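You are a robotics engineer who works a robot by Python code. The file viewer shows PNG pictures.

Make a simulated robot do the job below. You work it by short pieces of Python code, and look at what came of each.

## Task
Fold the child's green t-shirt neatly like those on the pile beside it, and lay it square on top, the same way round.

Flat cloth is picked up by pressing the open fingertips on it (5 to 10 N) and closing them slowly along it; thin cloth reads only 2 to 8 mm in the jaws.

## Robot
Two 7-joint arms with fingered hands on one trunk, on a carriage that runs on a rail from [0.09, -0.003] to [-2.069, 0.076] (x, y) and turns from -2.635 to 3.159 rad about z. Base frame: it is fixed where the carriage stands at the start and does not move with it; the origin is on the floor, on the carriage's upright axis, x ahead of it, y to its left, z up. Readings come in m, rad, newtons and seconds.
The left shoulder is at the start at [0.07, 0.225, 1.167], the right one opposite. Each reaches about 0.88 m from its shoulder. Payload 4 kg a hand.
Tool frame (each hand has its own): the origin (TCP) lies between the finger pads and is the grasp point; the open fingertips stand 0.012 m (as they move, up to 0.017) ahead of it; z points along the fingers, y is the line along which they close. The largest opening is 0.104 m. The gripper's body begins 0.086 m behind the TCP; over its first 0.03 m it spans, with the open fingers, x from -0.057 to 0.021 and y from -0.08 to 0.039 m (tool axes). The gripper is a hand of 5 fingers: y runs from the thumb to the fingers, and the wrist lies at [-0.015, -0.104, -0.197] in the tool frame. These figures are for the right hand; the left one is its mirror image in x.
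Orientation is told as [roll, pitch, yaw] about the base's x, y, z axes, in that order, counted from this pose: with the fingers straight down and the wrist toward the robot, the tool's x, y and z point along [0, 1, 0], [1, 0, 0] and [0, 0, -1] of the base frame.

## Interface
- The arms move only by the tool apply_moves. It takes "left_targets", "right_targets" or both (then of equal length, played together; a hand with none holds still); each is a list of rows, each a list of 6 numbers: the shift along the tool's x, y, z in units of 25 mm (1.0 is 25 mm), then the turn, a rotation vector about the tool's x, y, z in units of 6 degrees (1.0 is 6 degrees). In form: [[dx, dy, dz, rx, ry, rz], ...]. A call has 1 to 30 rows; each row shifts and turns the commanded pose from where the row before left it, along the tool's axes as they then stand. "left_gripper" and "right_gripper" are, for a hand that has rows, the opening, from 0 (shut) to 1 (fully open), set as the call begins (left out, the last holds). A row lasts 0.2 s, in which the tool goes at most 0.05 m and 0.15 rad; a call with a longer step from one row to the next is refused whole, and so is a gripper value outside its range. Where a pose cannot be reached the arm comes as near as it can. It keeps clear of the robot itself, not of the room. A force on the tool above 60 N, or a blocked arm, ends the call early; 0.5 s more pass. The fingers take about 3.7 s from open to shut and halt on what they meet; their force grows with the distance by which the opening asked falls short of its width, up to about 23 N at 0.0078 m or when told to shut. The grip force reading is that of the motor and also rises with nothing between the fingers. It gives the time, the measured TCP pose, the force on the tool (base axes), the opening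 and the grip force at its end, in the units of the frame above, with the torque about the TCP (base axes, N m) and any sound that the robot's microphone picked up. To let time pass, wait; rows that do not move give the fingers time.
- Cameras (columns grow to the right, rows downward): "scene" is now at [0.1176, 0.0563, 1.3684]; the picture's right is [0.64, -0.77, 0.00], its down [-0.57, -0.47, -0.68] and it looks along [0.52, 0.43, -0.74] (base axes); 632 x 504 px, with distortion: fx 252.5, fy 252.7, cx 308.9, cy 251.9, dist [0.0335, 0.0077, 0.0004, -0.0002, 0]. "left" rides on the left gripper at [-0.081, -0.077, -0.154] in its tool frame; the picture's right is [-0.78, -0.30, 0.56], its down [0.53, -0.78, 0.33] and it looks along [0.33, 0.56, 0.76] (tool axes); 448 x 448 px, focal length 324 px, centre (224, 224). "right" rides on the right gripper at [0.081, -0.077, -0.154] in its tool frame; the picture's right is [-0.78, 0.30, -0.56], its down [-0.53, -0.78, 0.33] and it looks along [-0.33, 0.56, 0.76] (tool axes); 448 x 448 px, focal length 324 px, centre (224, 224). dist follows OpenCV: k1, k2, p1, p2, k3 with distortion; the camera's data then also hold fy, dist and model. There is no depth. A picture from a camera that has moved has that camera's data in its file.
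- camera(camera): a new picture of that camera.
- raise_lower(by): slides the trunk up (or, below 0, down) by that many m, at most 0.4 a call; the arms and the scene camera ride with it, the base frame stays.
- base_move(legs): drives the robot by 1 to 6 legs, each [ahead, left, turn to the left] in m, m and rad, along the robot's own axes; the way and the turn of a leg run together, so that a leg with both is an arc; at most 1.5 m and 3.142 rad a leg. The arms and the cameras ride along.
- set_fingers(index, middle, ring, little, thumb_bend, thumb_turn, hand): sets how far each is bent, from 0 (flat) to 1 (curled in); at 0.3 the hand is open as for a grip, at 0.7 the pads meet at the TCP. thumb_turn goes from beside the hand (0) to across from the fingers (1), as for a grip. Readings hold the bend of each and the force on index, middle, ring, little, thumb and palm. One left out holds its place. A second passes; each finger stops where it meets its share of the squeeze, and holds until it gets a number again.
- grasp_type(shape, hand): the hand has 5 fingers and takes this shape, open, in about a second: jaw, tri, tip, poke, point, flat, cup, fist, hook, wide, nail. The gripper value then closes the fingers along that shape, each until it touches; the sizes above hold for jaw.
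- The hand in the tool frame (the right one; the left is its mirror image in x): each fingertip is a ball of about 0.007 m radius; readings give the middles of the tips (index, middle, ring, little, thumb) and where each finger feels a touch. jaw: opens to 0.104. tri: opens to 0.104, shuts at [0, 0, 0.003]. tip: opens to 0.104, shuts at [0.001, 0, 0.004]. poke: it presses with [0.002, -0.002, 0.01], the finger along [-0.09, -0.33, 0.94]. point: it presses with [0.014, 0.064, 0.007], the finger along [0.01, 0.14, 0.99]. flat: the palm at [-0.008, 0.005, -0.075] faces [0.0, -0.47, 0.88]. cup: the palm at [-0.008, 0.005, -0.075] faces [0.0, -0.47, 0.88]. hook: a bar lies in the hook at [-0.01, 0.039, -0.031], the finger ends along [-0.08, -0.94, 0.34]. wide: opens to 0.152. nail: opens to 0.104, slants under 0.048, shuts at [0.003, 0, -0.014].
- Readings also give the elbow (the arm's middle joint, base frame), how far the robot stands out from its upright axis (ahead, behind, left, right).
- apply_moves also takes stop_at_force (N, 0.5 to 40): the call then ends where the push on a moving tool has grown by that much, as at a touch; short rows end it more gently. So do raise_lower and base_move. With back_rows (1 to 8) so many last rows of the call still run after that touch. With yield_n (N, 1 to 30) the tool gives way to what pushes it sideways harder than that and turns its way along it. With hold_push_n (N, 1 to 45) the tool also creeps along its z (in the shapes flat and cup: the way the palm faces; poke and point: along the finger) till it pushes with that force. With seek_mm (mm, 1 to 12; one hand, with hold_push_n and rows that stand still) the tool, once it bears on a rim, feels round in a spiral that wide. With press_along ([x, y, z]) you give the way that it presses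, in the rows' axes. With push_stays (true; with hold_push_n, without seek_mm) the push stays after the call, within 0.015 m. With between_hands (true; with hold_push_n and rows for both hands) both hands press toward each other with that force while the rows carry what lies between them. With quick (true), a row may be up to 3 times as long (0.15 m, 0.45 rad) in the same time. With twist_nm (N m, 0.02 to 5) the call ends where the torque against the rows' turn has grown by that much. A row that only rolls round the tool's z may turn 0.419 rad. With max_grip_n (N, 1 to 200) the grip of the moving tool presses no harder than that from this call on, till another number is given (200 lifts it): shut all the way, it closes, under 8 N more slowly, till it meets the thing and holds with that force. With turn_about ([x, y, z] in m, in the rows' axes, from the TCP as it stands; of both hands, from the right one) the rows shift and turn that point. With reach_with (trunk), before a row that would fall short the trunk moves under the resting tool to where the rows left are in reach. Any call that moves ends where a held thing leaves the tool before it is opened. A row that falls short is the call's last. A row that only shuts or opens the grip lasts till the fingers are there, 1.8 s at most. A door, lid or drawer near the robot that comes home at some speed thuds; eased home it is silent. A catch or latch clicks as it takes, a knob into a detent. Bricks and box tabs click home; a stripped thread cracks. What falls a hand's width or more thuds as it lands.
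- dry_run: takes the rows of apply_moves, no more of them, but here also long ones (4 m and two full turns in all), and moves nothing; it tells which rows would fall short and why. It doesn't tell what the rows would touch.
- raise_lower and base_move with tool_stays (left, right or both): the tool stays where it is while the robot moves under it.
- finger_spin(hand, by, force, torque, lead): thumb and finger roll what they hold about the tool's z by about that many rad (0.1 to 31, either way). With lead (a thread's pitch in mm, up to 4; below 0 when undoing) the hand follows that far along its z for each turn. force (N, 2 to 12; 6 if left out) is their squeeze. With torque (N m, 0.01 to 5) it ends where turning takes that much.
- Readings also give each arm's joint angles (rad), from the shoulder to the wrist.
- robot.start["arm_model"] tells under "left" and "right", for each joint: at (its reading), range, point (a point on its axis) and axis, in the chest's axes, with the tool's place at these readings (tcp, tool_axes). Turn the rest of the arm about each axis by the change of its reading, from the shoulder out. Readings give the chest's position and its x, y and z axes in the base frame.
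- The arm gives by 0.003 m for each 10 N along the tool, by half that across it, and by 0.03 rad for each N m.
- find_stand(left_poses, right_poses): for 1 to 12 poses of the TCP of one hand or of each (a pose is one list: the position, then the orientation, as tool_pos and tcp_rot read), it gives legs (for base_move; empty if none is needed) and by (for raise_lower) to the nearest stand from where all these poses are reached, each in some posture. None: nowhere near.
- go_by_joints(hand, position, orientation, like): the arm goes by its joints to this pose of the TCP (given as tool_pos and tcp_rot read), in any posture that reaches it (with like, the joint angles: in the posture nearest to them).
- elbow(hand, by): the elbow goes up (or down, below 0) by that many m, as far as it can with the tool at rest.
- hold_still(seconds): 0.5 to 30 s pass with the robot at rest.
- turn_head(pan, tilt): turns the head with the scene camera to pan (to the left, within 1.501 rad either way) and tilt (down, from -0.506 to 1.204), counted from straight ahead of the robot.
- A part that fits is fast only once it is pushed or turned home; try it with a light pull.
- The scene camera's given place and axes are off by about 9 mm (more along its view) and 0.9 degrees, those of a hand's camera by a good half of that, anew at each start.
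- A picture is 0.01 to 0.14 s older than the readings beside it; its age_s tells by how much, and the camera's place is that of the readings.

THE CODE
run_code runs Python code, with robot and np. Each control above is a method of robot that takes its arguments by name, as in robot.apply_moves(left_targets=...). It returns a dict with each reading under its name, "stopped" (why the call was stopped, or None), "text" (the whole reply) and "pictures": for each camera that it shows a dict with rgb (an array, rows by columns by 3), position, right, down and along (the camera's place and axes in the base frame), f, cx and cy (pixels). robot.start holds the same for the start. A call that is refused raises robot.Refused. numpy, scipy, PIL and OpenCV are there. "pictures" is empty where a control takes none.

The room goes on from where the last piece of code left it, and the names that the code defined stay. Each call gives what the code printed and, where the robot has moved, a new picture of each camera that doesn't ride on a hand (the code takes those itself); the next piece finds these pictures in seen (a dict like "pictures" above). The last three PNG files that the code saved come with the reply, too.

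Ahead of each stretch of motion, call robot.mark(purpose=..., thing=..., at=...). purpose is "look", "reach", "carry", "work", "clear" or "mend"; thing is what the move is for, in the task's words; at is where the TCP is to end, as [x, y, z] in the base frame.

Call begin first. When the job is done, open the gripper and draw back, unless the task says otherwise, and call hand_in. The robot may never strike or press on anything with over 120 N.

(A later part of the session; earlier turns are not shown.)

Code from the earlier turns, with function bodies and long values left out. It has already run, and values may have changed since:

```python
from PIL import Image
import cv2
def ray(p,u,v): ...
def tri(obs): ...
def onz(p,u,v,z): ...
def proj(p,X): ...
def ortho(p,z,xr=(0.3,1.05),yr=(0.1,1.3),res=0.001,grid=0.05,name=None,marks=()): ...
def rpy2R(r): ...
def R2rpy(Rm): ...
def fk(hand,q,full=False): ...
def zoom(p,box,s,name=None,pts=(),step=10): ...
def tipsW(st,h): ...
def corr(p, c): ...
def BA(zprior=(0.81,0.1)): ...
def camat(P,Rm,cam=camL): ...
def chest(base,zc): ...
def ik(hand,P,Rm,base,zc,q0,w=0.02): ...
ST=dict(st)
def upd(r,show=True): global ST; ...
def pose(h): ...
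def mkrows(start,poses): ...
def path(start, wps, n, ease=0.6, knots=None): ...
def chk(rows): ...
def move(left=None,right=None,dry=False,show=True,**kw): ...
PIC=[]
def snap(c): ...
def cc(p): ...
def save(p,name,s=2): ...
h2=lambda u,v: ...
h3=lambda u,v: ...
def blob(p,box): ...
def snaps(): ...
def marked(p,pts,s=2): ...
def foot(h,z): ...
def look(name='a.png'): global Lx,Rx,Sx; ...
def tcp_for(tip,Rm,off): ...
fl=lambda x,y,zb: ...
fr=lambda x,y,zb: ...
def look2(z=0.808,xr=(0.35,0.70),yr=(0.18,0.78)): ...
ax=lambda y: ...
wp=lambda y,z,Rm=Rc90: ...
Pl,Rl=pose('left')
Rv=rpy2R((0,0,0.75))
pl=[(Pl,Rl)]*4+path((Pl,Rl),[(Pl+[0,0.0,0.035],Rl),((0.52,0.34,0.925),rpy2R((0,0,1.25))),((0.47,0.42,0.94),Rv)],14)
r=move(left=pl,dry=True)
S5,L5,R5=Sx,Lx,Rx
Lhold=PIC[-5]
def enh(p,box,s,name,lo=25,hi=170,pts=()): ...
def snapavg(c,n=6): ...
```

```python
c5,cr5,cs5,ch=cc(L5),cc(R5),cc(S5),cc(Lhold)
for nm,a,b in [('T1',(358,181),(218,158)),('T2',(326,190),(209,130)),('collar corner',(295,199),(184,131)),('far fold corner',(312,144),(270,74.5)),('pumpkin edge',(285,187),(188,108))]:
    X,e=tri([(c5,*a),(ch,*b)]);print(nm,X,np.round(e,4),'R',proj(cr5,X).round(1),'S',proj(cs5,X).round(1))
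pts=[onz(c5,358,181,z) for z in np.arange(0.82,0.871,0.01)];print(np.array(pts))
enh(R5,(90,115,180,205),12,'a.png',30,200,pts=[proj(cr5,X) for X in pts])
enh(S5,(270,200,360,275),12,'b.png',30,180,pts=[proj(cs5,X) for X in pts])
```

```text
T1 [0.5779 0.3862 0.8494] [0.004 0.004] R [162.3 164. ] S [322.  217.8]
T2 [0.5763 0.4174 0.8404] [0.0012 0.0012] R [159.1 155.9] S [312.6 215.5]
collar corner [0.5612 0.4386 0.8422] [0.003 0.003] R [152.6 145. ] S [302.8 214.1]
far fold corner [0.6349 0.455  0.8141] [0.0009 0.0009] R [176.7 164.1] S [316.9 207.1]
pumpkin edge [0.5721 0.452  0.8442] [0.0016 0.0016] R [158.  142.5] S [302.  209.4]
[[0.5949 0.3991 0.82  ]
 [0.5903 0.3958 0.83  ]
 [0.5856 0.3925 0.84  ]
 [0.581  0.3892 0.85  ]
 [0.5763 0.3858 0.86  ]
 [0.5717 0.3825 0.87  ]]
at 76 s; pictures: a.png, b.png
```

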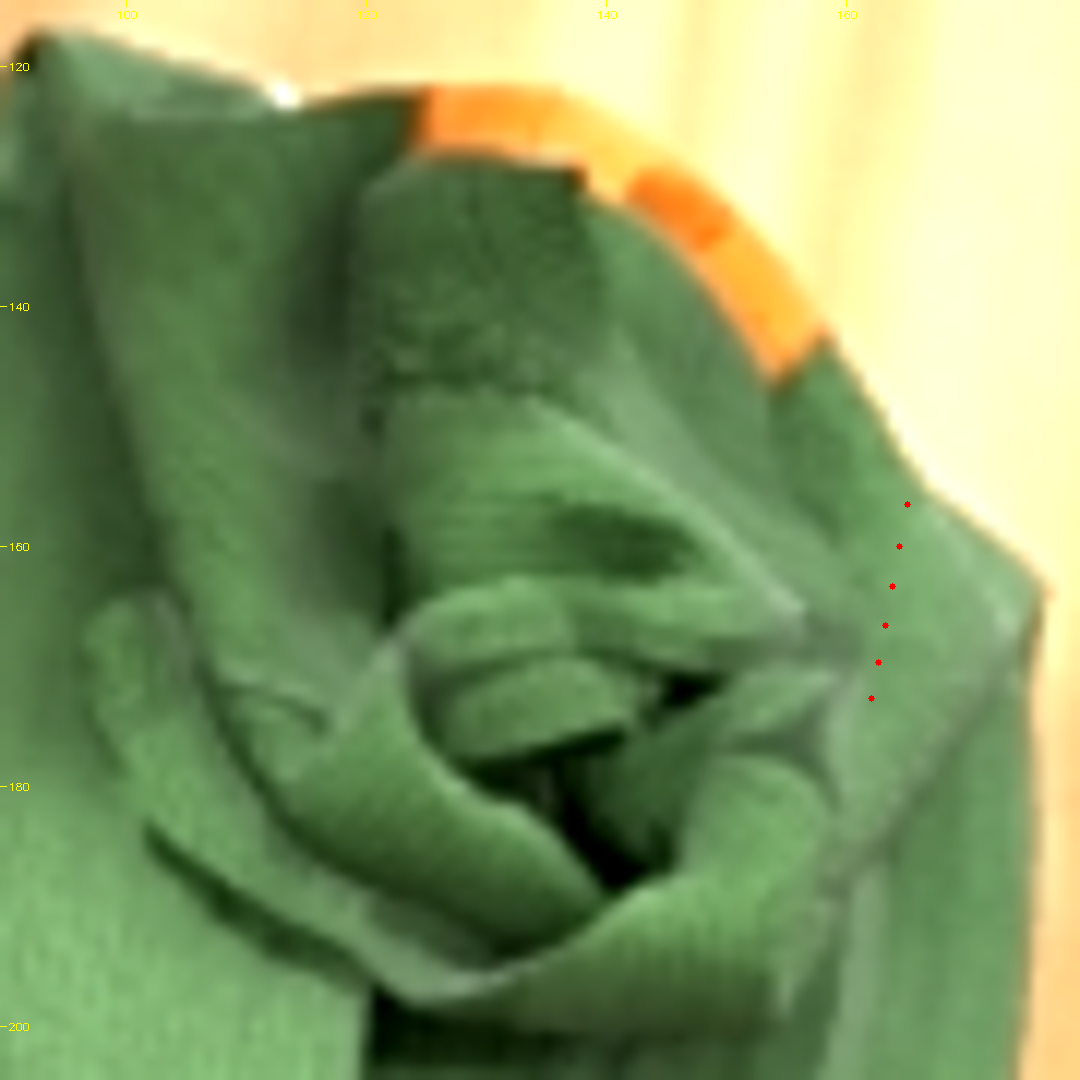

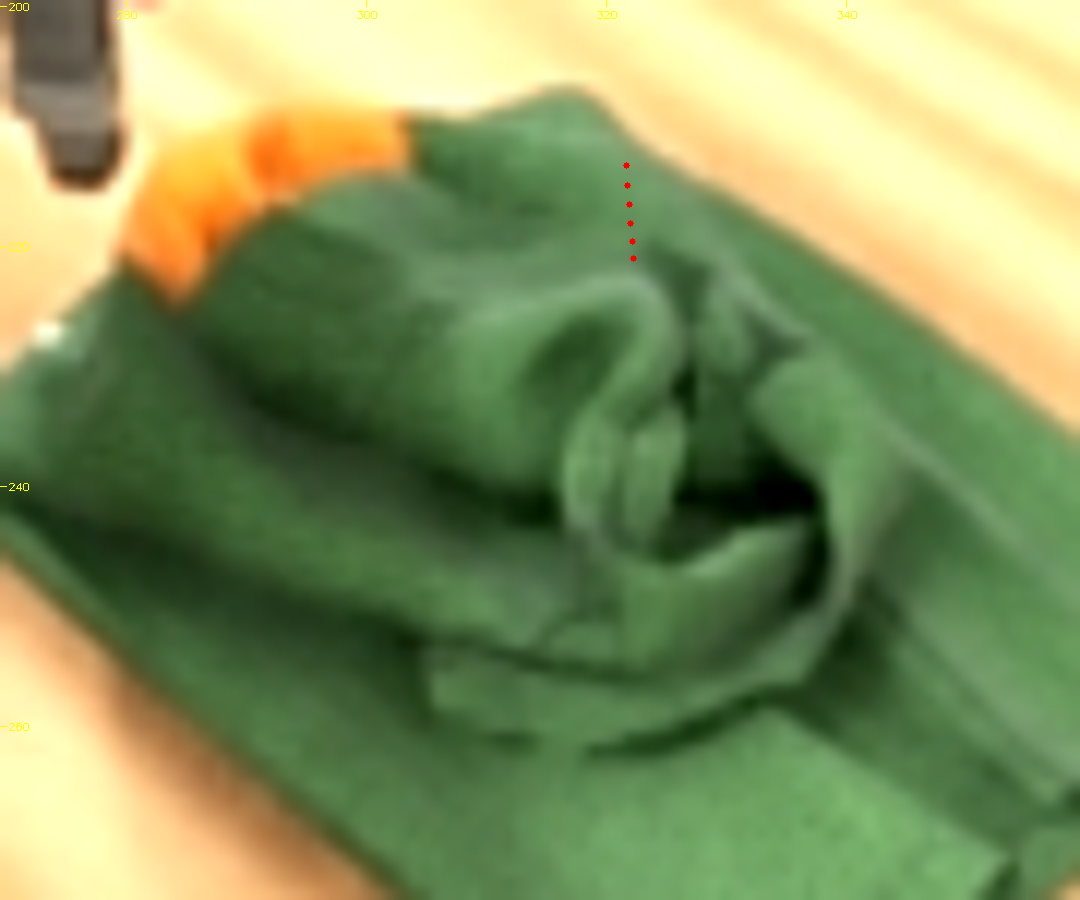

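```python
for nm,a,b,c in [('A',(372,196),(156,165),(322,222)),('B',(410,235),(137,166),(323,234)),('C',(385,279),(122,167),(316,243)),('neck hole',(280,238),(138,129),(293,216.5)),('near fold corner',(243,316),(92,118),(263.5,238)),('far seam',(433,212),(157,176),(334,228)),('tip far sleeve',(385,327),(100,164),(305,254))]:
    X,e=tri([(c5,*a),(cr5,*b),(cs5,*c)]);print(nm,X,np.round(e,4))
ortho(c5,0.85,xr=(0.46,0.64),yr=(0.30,0.50),res=0.0002,grid=0.02,name='a.png')
```

```text
A [0.5675 0.3769 0.8483] [0.0024 0.0021 0.0005]
B [0.5343 0.3458 0.8524] [0.008  0.0076 0.002 ]
C [0.5133 0.3551 0.8293] [0.0036 0.0037 0.0056]
neck hole [0.5203 0.4322 0.8637] [0.0009 0.0011 0.0006]
near fold corner [0.4506 0.474  0.8115] [0.0006 0.0007 0.0008]
far seam [0.5597 0.334  0.8596] [0.0019 0.001  0.0012]
tip far sleeve [0.4788 0.3533 0.818 ] [0.0021 0.0031 0.0013]
at 76 s; pictures: a.png
```

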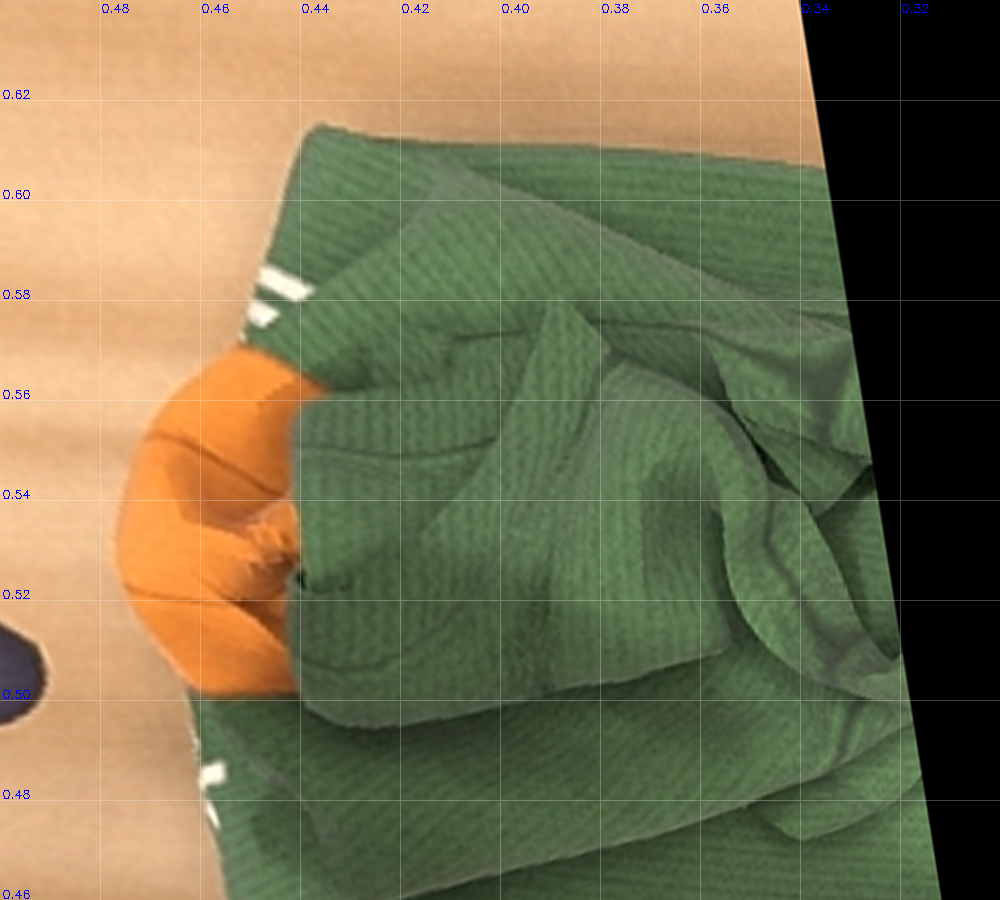

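```python
R00=rpy2R((0,0,0))
pl=path(pose('left'),[((0.50,0.42,0.90),rpy2R((0,0,0.12))),((0.506,0.42,0.882),R00)],8)
for endr in [(0.5,0.3,0),(0.4,0.35,-0.2),(0.3,0.3,-0.3),(0.5,0.4,0.0)]:
    ext=path(pl[-1],[((0.507,0.42,0.852),R00),((0.50,0.40,0.89),R00),((0.475,0.32,0.895),rpy2R(np.array(endr)*0.6)),((0.45,0.245,0.85),rpy2R(endr))],18)
    print(endr);move(left=pl+ext,dry=True)
```

```text
(0.5, 0.3, 0)
[(np.float64(0.0226), np.float64(0.123))]
every row is in reach
left fingertips at the last pose, as now bent (base frame): [[0.472, 0.241, 0.835], [0.473, 0.256, 0.843], [0.478, 0.27, 0.853], [0.485, 0.277, 0.871], [0.423, 0.246, 0.854]]
(0.4, 0.35, -0.2)
[(np.float64(0.0226), np.float64(0.123))]
every row is in reach
left fingertips at the last pose, as now bent (base frame): [[0.47, 0.237, 0.835], [0.474, 0.252, 0.841], [0.481, 0.265, 0.85], [0.491, 0.272, 0.866], [0.424, 0.251, 0.856]]
(0.3, 0.3, -0.3)
[(np.float64(0.0217), np.float64(0.123))]
every row is in reach
left fingertips at the last pose, as now bent (base frame): [[0.47, 0.234, 0.836], [0.475, 0.249, 0.841], [0.483, 0.263, 0.849], [0.493, 0.271, 0.864], [0.425, 0.253, 0.854]]
(0.5, 0.4, 0.0)
[(np.float64(0.0233), np.float64(0.123))]
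every row is in reach
left fingertips at the last pose, as now bent (base frame): [[0.471, 0.241, 0.833], [0.473, 0.256, 0.841], [0.478, 0.27, 0.851], [0.487, 0.277, 0.867], [0.424, 0.246, 0.857]]
at 76 s; pictures: scene
```

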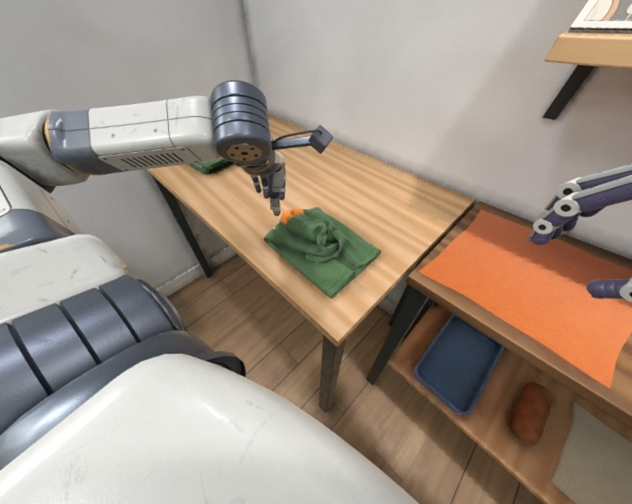

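```python
robot.mark(purpose='mend',thing='green t-shirt: take the near shoulder corner',at=[0.507,0.42,0.852])
move(left=pl)
look()
L6=Lx
enh(L6,(150,130,448,400),4,'b.png',20,150,pts=[proj(cc(L6),X) for X in [(0.5203,0.4322,0.8637),(0.578,0.387,0.851),(0.5612,0.4386,0.8422),(0.5763,0.4174,0.8404)]])
```

```text
t 78.0 stopped: None base [0.0894, -0.0018, 0.079] chest [0.0896, -0.0033, 1.0813]
  left [0.5057, 0.4198, 0.882] [0.0, 0.004, 0.002] F [-0.1, 0.3, 0.2] w 0.0361 g 0.0 ff [0.0, 0.0, 0.0, 0.1, 0.1, 0.0] q [-0.323, 1.351, 0.445, 2.211, 1.173, -1.213, 0.496]
  right [0.4803, 0.0008, 1.0813] [-0.005, -0.3, 1.253] F [-0.3, -0.1, 0.1] w 0.0439 g 0.1 ff [0.0, 0.0, 0.0, 0.1, 0.0, 0.0] q [1.597, 0.826, -1.004, 2.26, -1.482, 1.108, -2.782]
  >> left joints allow a turn about the tool's z of: [3.491, -2.618]
at 78 s; pictures: scene, a.png, b.png
```

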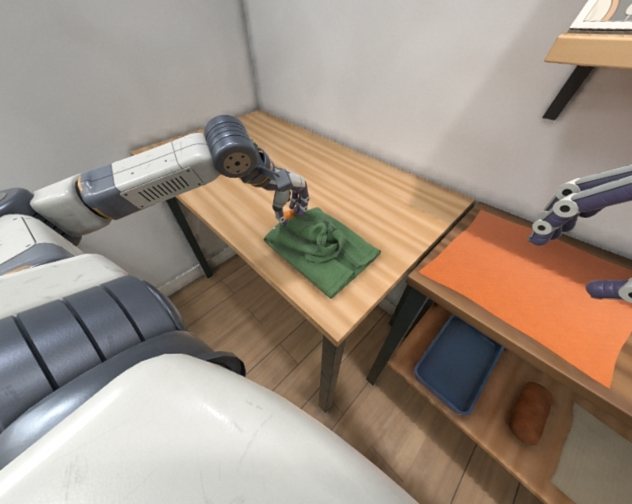

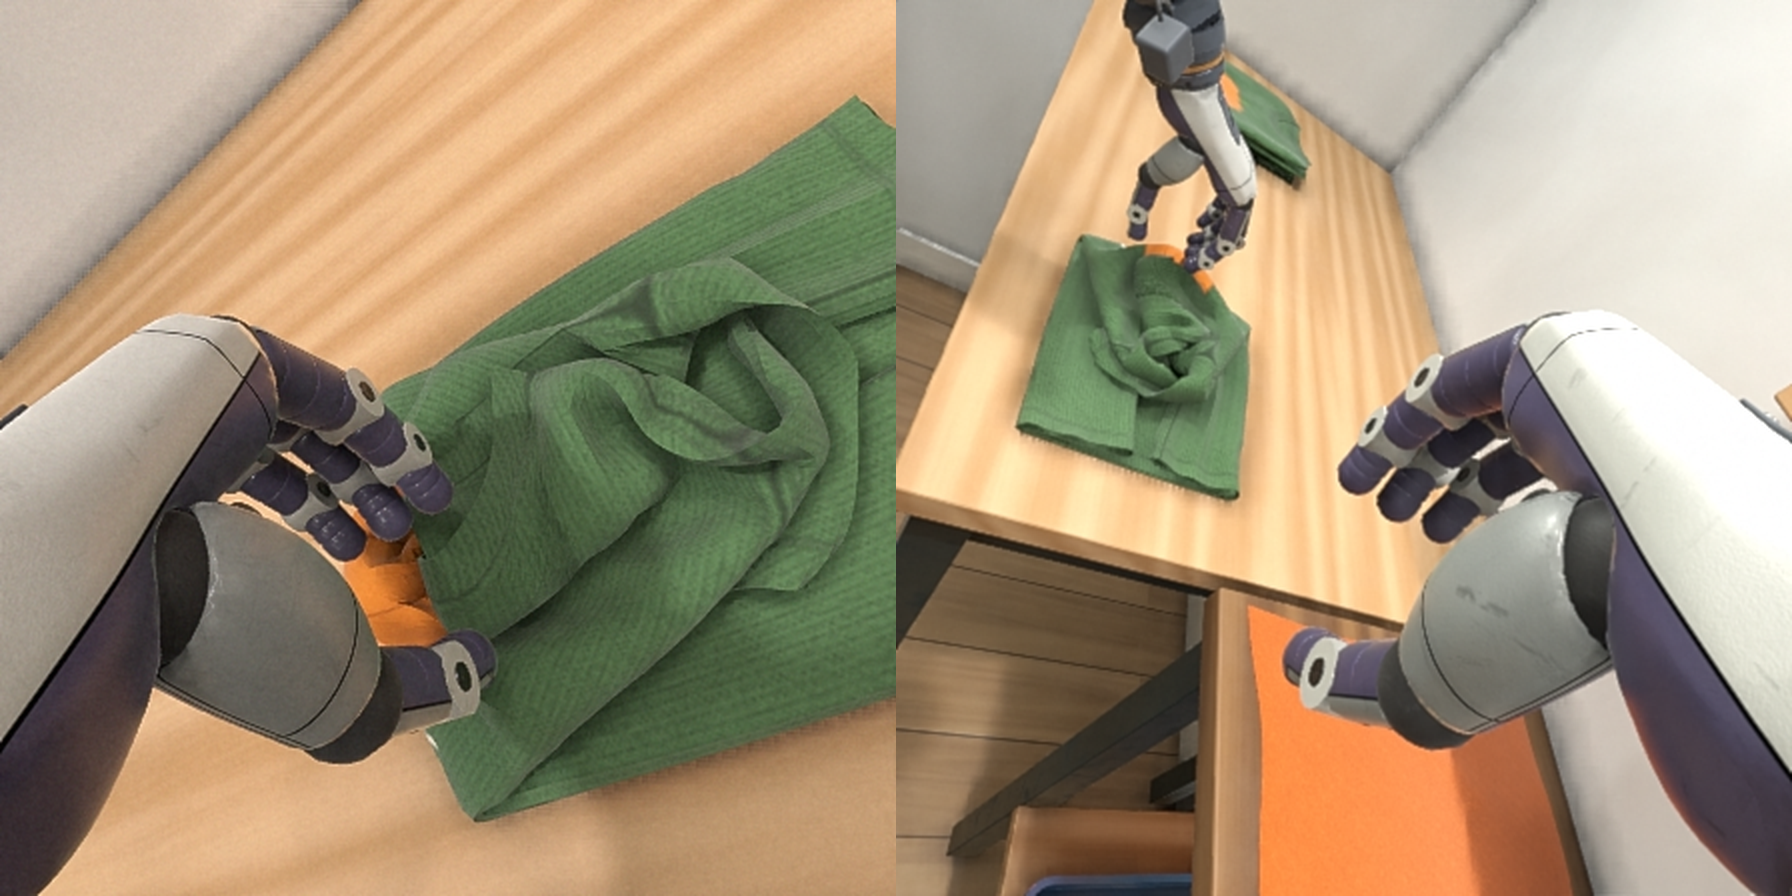

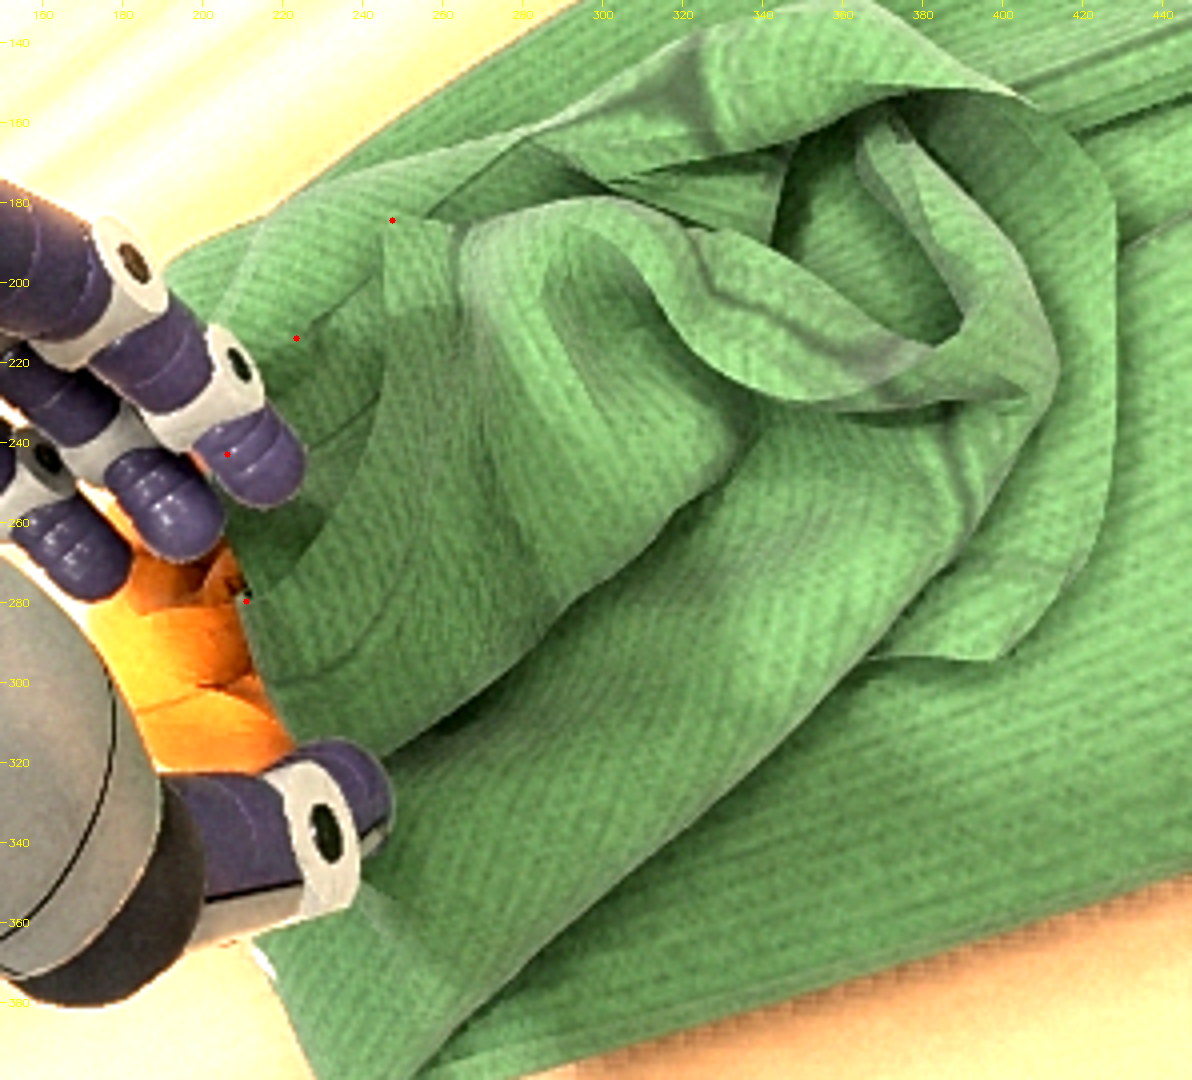

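```python
c6=cc(L6)
for nm,a,b in [('T1',(358,181),(246,184.5)),('A',(371,196),(265,186)),('hole',(280,238),(211,278)),('seamtop',(411,237),(323,188)),('cross',(346,197),(245,218)),('faredge',(399,194),(281,164.5)),('notch',(408,229),(303,175)),('C',(386,277),(331,248)),('far v',(422,246),(342,190))]:
    X,e=tri([(c5,*a),(c6,*b)]);print(nm,X,np.round(e,4))
from scipy.ndimage import gaussian_filter, median_filter
def sweep(pa,pb,xr,yr,zs,res=0.0008,sig=4):
    best=None;sc=[]
    for z in zs:
        A=ortho(pa,z,xr,yr,res,grid=0).astype(float)[...,1];B=ortho(pb,z,xr,yr,res,grid=0).astype(float)[...,1]
        A=gaussian_filter(A,0.8)-gaussian_filter(A,6);B=gaussian_filter(B,0.8)-gaussian_filter(B,6)
        n=gaussian_filter(A*B,sig)/np.sqrt(gaussian_filter(A*A,sig)*gaussian_filter(B*B,sig)+1e-3)
        sc.append(n)
    sc=np.array(sc);return zs[sc.argmax(0)],sc.max(0)
zs=np.arange(0.805,0.88,0.001)
Z,Q=sweep(c5,c6,(0.46,0.64),(0.30,0.48),zs,res=0.0006,sig=6)
col=cv2.applyColorMap(((Z-0.805)/0.075*255).astype(np.uint8),cv2.COLORMAP_JET)[...,::-1].copy();col[Q<0.6]//=4
col=cv2.resize(col,None,fx=3,fy=3,interpolation=cv2.INTER_NEAREST)
for i in range(10,Z.shape[0],20):
    for j in range(10,Z.shape[1],20):
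        if Q[i,j]>0.6: cv2.putText(col,str(int(round((Z[i,j]-0.8)*1000))),(j*3-8,i*3+4),0,0.45,(255,255,255),1)
o=ortho(c6,0.85,(0.46,0.64),(0.30,0.48),0.0002,grid=0.02);o=np.clip(o.astype(float)*1.6,0,255).astype(np.uint8)
n=min(o.shape[0],col.shape[0]);Image.fromarray(np.hstack([col[:n],o[:n]])).save('a.png')
```

```text
T1 [0.5818 0.3893 0.848 ] [0.0005 0.0005]
A [0.5695 0.3768 0.8494] [0.0004 0.0004]
hole [0.5209 0.4315 0.8651] [0.0002 0.0002]
seamtop [0.5418 0.3447 0.8505] [0.0005 0.0005]
cross [0.5844 0.4119 0.8072] [0.0016 0.0016]
faredge [0.5693 0.3576 0.8585] [0.0008 0.0008]
notch [0.5401 0.3465 0.8749] [0.0024 0.0024]
C [0.5175 0.3612 0.8184] [0.0008 0.0008]
far v [0.5382 0.3372 0.8433] [0.0017 0.0017]
at 78 s; pictures: a.png
```

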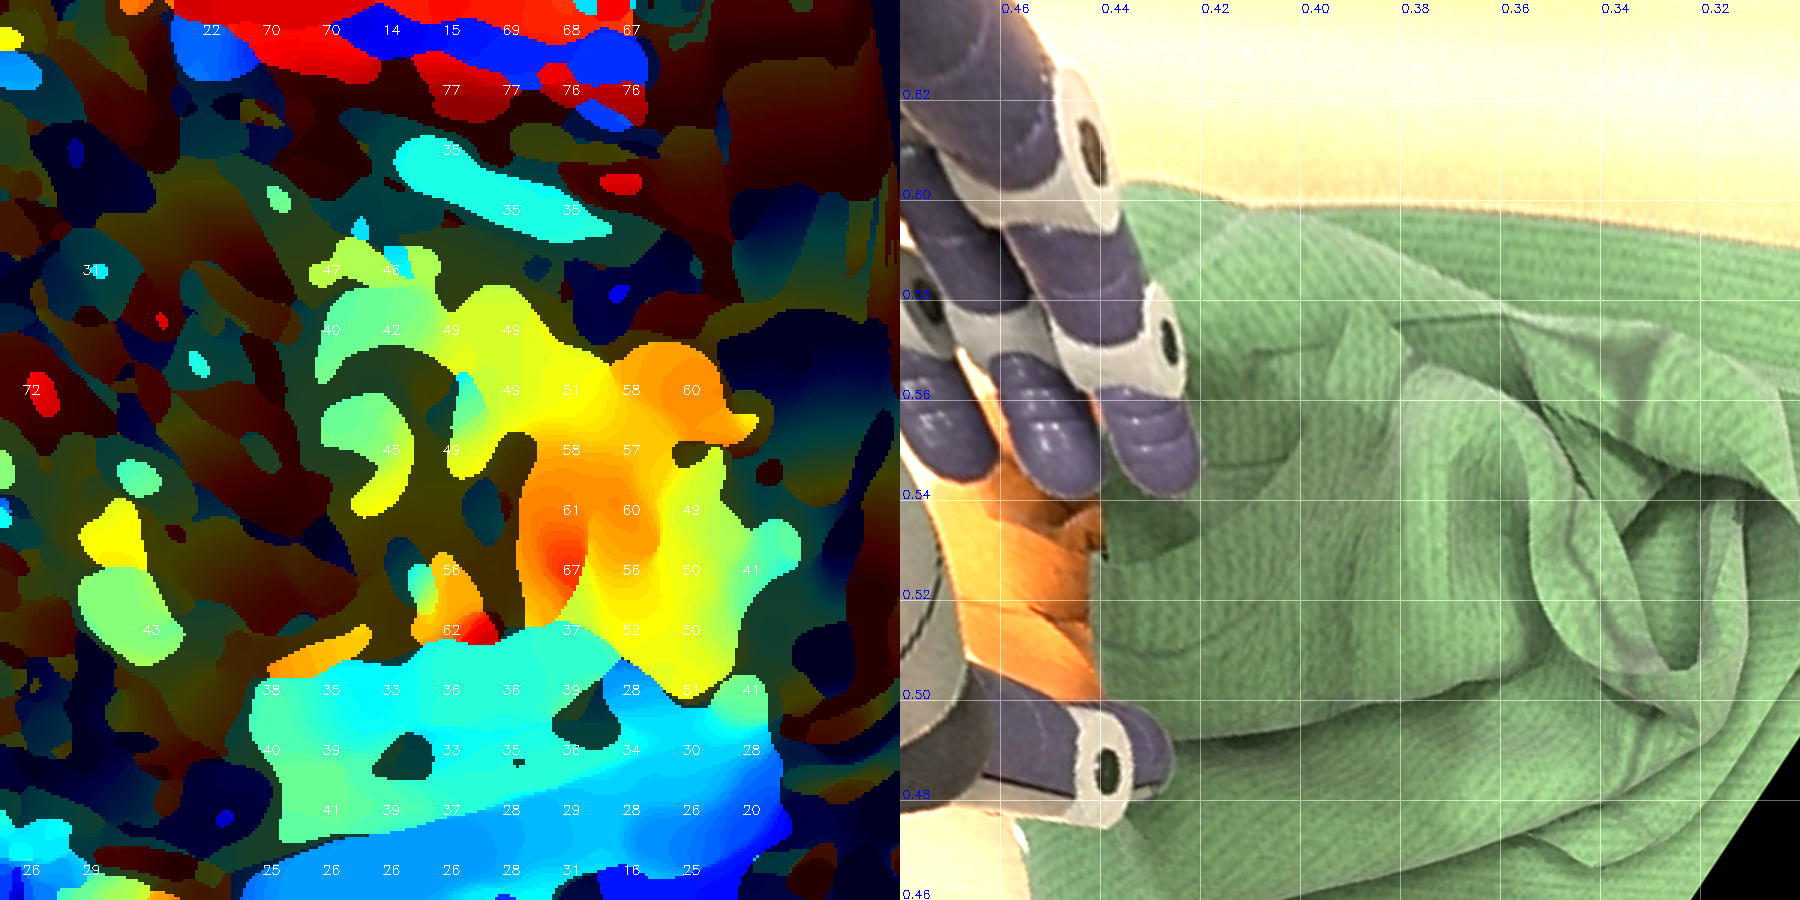

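```python
idx=[i for i,p in enumerate(PIC) if p['cam']=='left' and abs(p['st']['left_tool_pos'][2]-0.9264)<0.001][0]
Lmid=PIC[idx];Rmid=PIC[idx+1];Smid=PIC[idx-1]
enh(Lmid,(200,185,340,300),9,'a.png',15,150)
enh(Lhold,(115,115,275,300),7,'b.png',15,150)
L6a=snapavg('left',8)
enh(L6a,(195,150,345,330),7,'c.png',25,125)
```

```text
at 78 s; pictures: a.png, b.png, c.png
```

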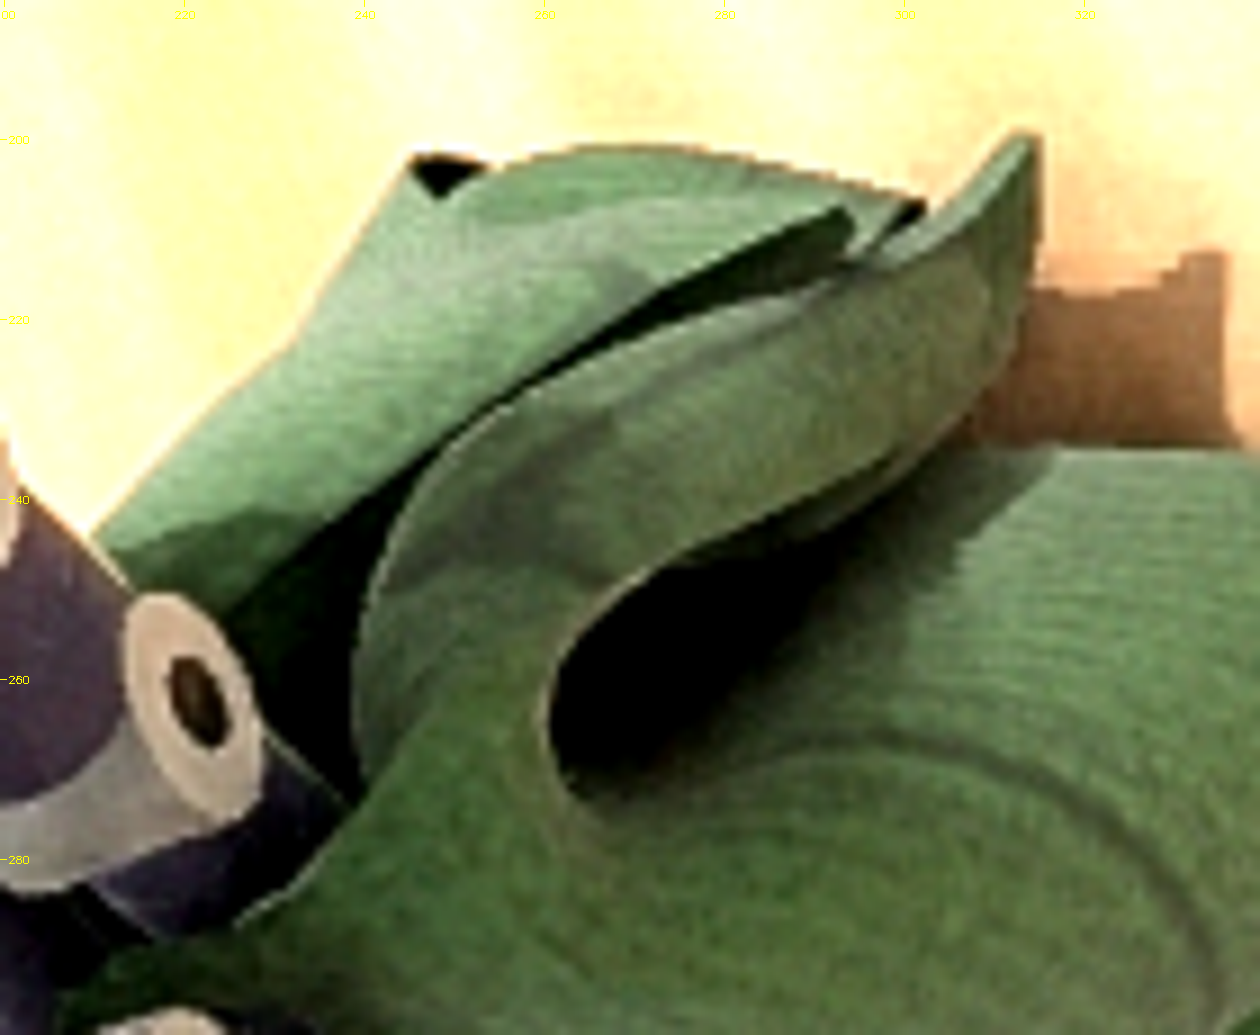

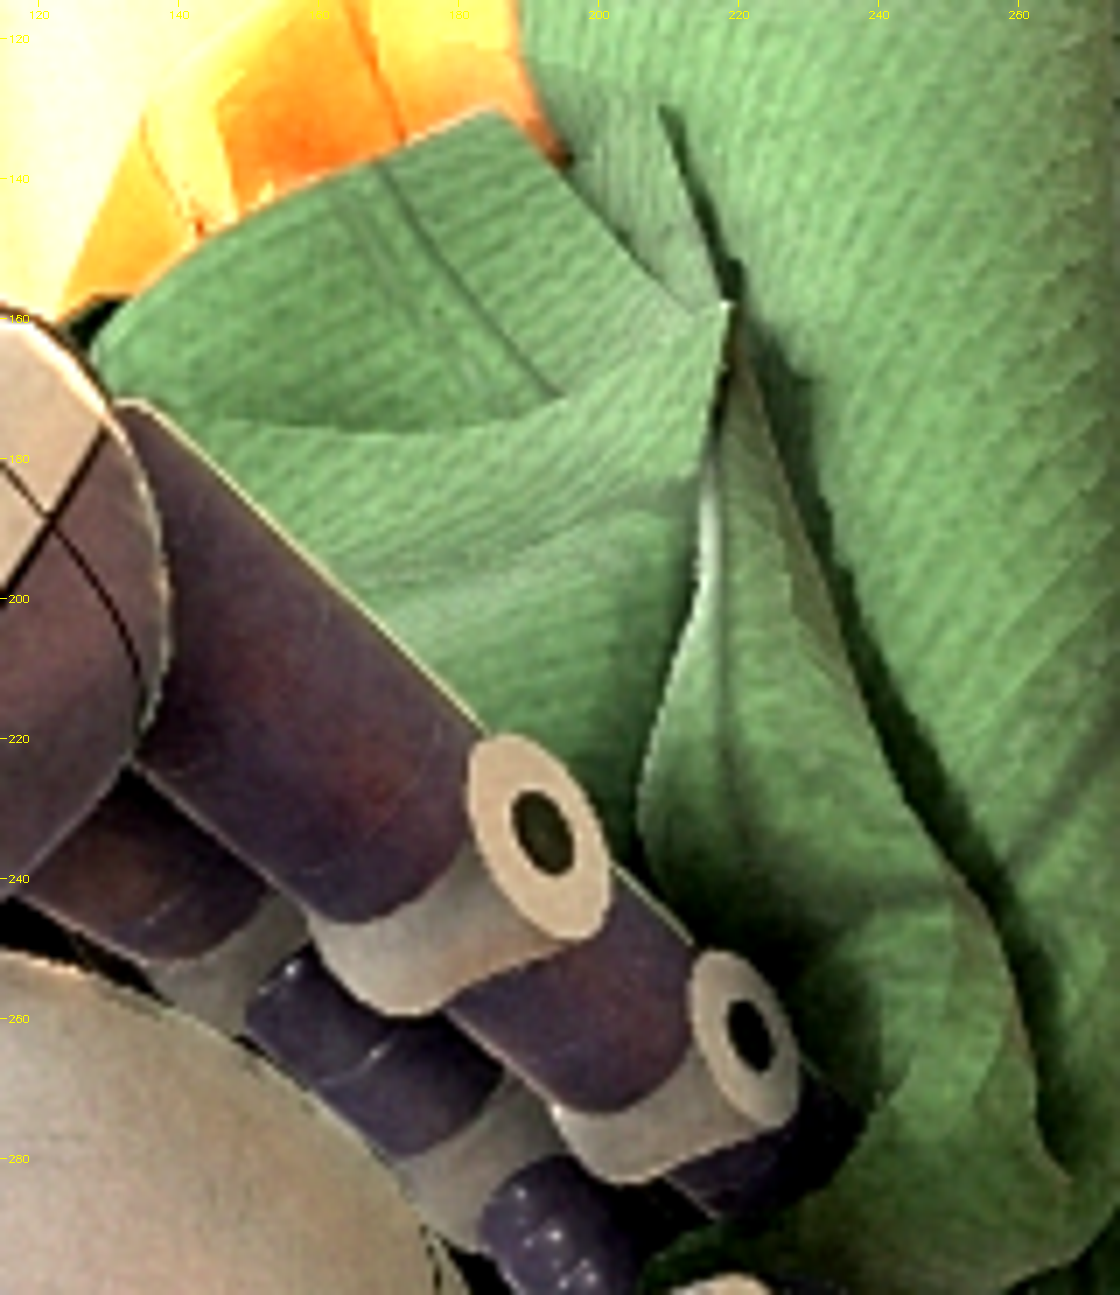

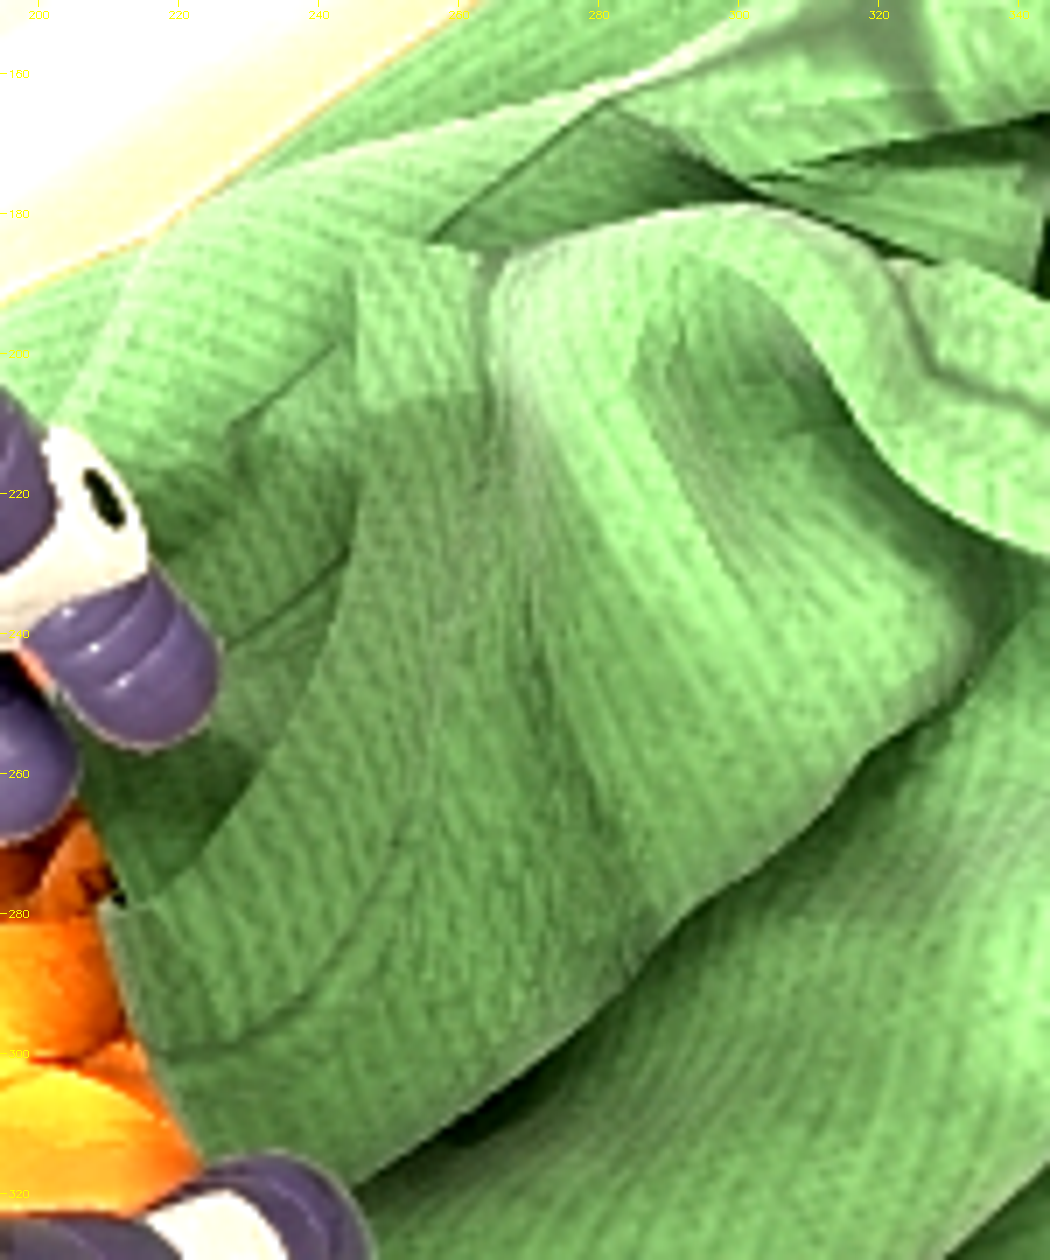

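```python
Rp=rpy2R((0,0,1.30))
pl=path(pose('left'),[((0.555,0.397,0.884),rpy2R((0,0,1.15))),((0.564,0.392,0.872),Rp),((0.564,0.392,0.853),Rp)],15)
r=move(left=pl,dry=True)
robot.mark(purpose='mend',thing='green t-shirt: take the near neck point',at=[0.564,0.392,0.853])
move(left=pl)
Lb=snap('left')
upd(robot.apply_moves(left_targets=[[0]*6]*7,left_gripper=0))
look()
Image.fromarray(np.hstack([enh(Lb,(170,190,330,370),5,None,15,140),enh(Lx,(170,190,330,370),5,None,15,140)])).save('b.png')
```

```text
[(np.float64(0.0166), np.float64(0.121))]
every row is in reach
left fingertips at the last pose, as now bent (base frame): [[0.577, 0.415, 0.849], [0.56, 0.419, 0.849], [0.544, 0.424, 0.852], [0.53, 0.43, 0.865], [0.557, 0.367, 0.85]]
t 81.5 stopped: None base [0.0894, -0.0018, 0.079] chest [0.0897, -0.0032, 1.0813]
  left [0.5642, 0.392, 0.853] [-0.004, -0.005, 1.298] F [0.0, 0.2, 0.1] w 0.0361 g 0.0 ff [0.0, 0.1, 0.0, 0.0, 0.0, 0.1] q [-0.876, 2.346, 0.557, 2.019, 1.29, -1.379, 2.34]
  right [0.4804, 0.0009, 1.0814] [-0.005, -0.3, 1.253] F [-0.2, -0.1, 0.2] w 0.0439 g 0.1 ff [0.0, 0.0, 0.0, 0.1, 0.0, 0.0] q [1.597, 0.826, -1.004, 2.26, -1.48, 1.108, -2.782]
  >> left joints allow a turn about the tool's z of: [1.571, -1.222]
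t 85.2 stopped: None base [0.0894, -0.0018, 0.079] chest [0.0896, -0.0033, 1.0813]
  left [0.5638, 0.392, 0.8529] [-0.002, -0.005, 1.297] F [0.0, 0.2, 0.2] w 0.0 g 23.6 ff [0.0, 0.0, 0.0, 0.1, 0.1, 0.1] q [-0.876, 2.344, 0.557, 2.019, 1.29, -1.379, 2.339]
  right [0.4804, 0.0007, 1.0814] [-0.005, -0.3, 1.253] F [-0.4, -0.2, 0.2] w 0.0439 g 0.1 ff [0.1, 0.0, 0.0, 0.0, 0.0, 0.0] q [1.597, 0.826, -1.004, 2.26, -1.48, 1.108, -2.782]
  >> left joints allow a turn about the tool's z of: [1.571, -1.222]
at 86 s; pictures: scene, a.png, b.png
```

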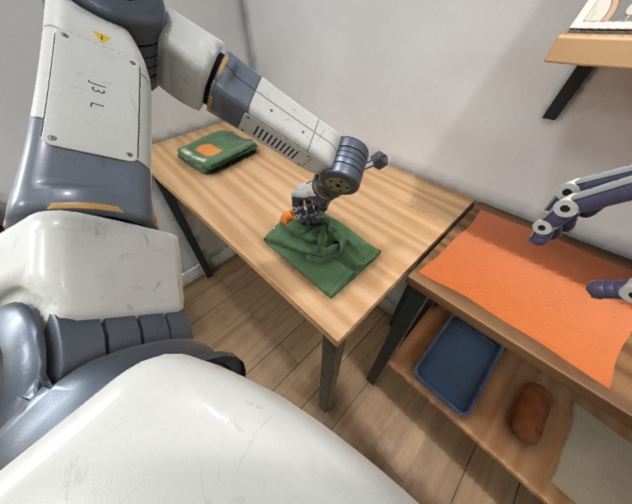

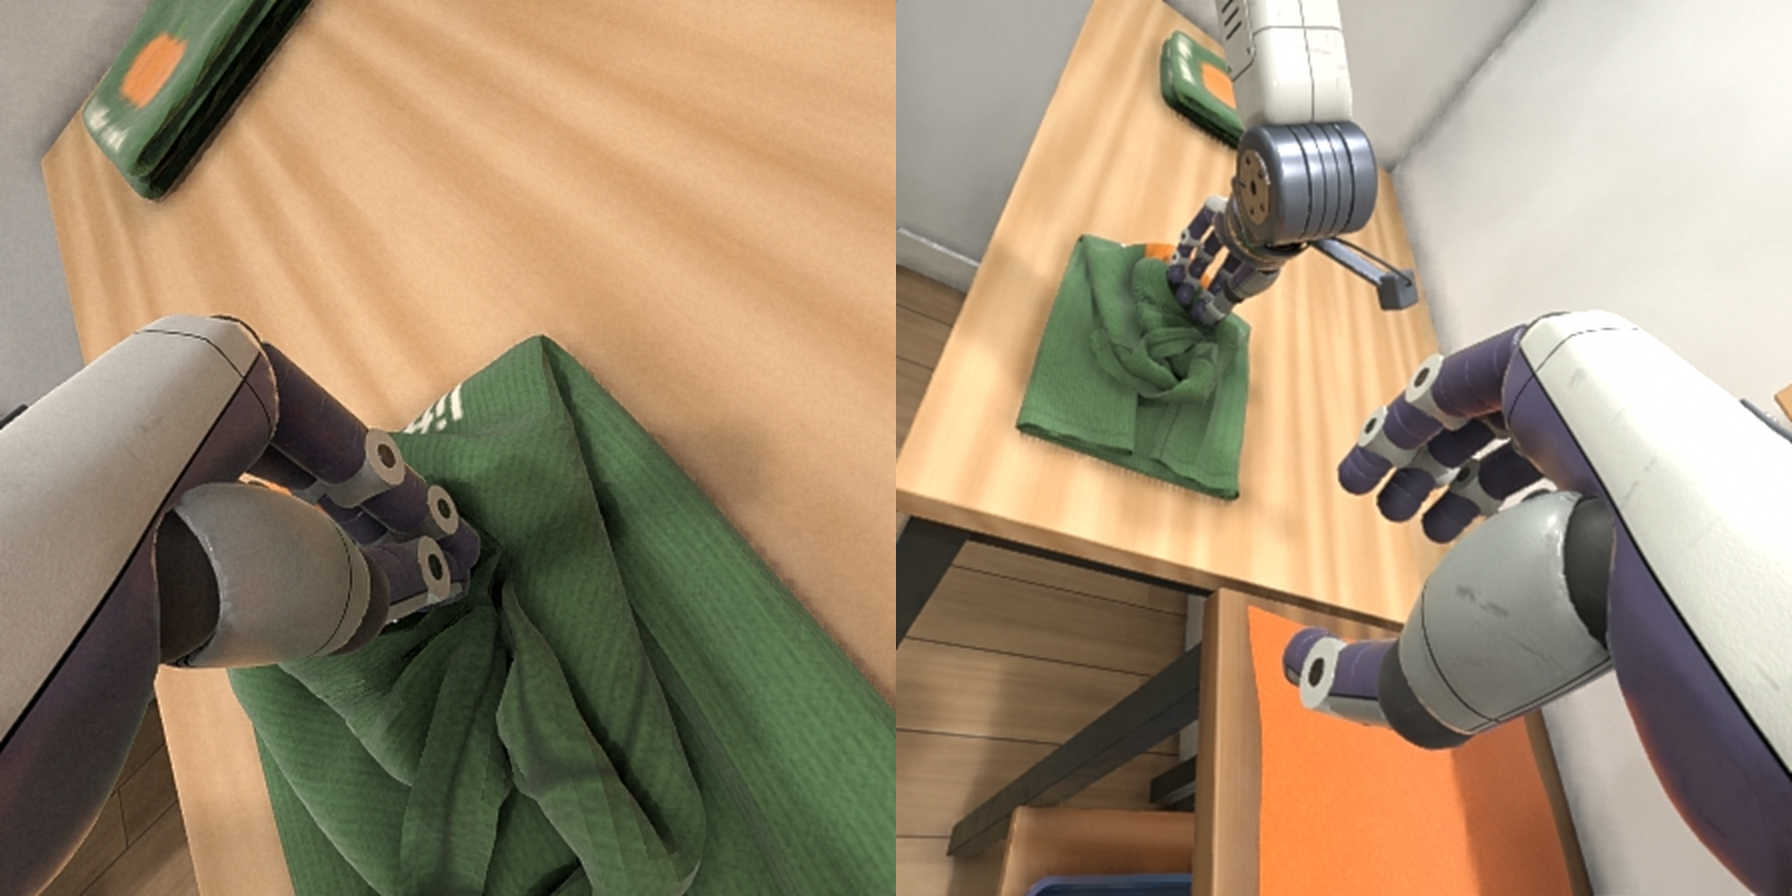

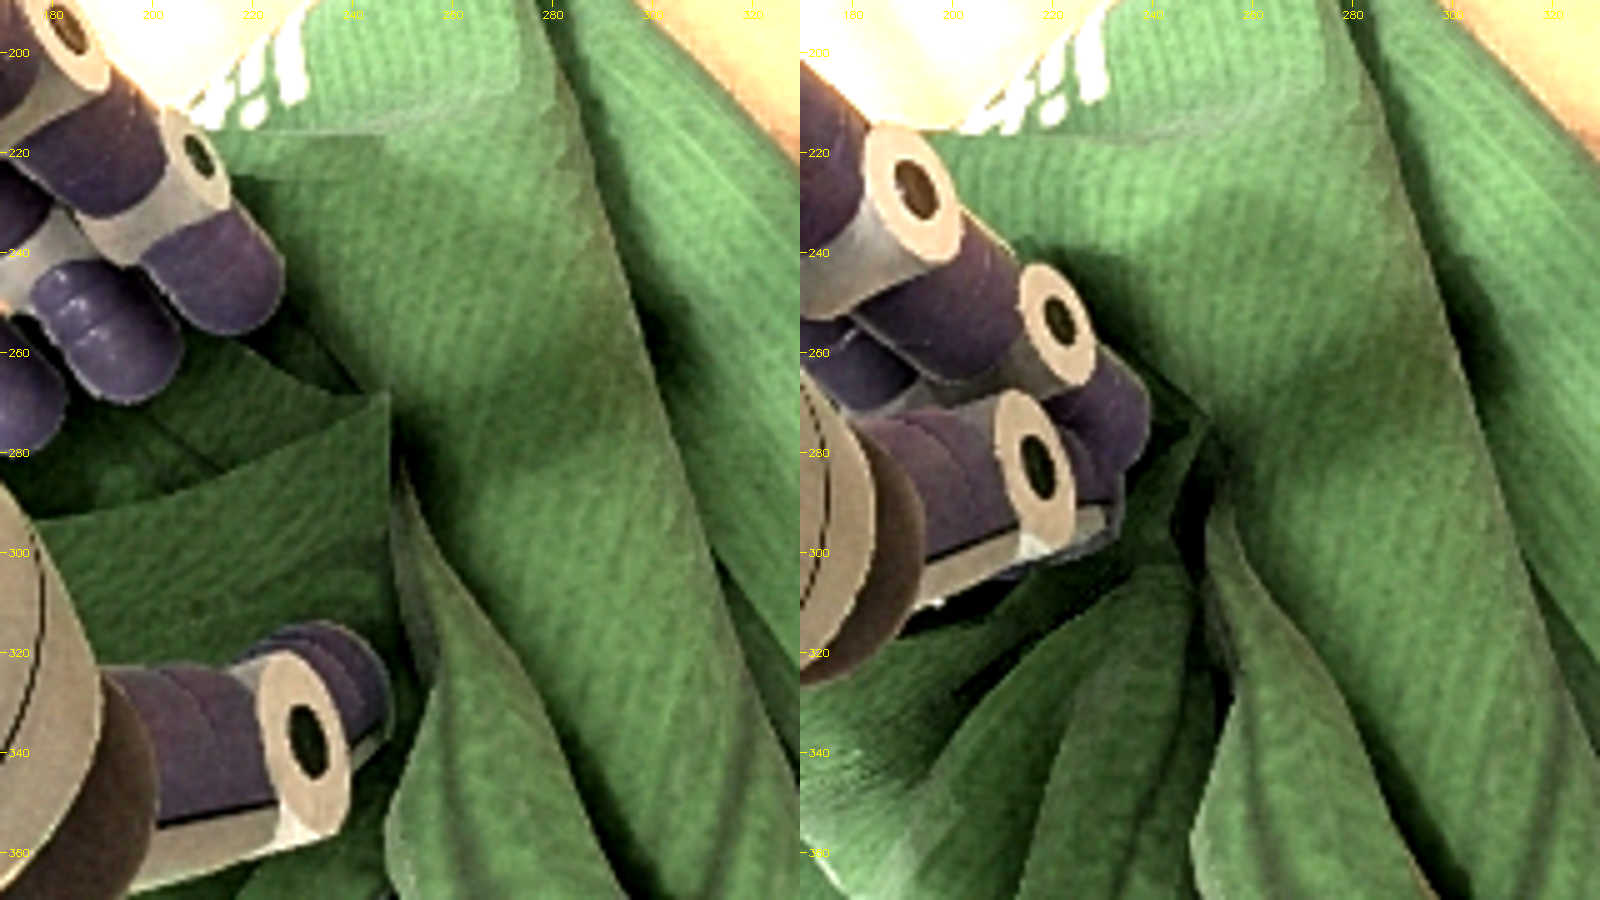

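```python
pl=path(pose('left'),[((0.562,0.390,0.882),Rp)],4)
move(left=pl)
look()
enh(Lx,(170,190,370,400),5,'b.png',15,140)
```

```text
t 90.2 stopped: None base [0.0894, -0.0018, 0.079] chest [0.0896, -0.0034, 1.081]
  left [0.5619, 0.39, 0.8823] [0.002, 0.002, 1.297] F [0.1, 0.3, 0.0] w 0.0 g 11.1 ff [0.0, 0.1, 0.1, 0.0, 0.1, 0.1] q [-0.813, 2.321, 0.588, 2.028, 1.344, -1.431, 2.278]
  right [0.4804, 0.0006, 1.0814] [-0.005, -0.3, 1.251] F [-0.3, -0.2, 0.1] w 0.0439 g 0.0 ff [0.0, 0.0, 0.0, 0.1, 0.1, 0.1] q [1.597, 0.826, -1.002, 2.258, -1.48, 1.108, -2.782]
  >> left joints allow a turn about the tool's z of: [4.712, -1.222]
at 91 s; pictures: scene, a.png, b.png
```

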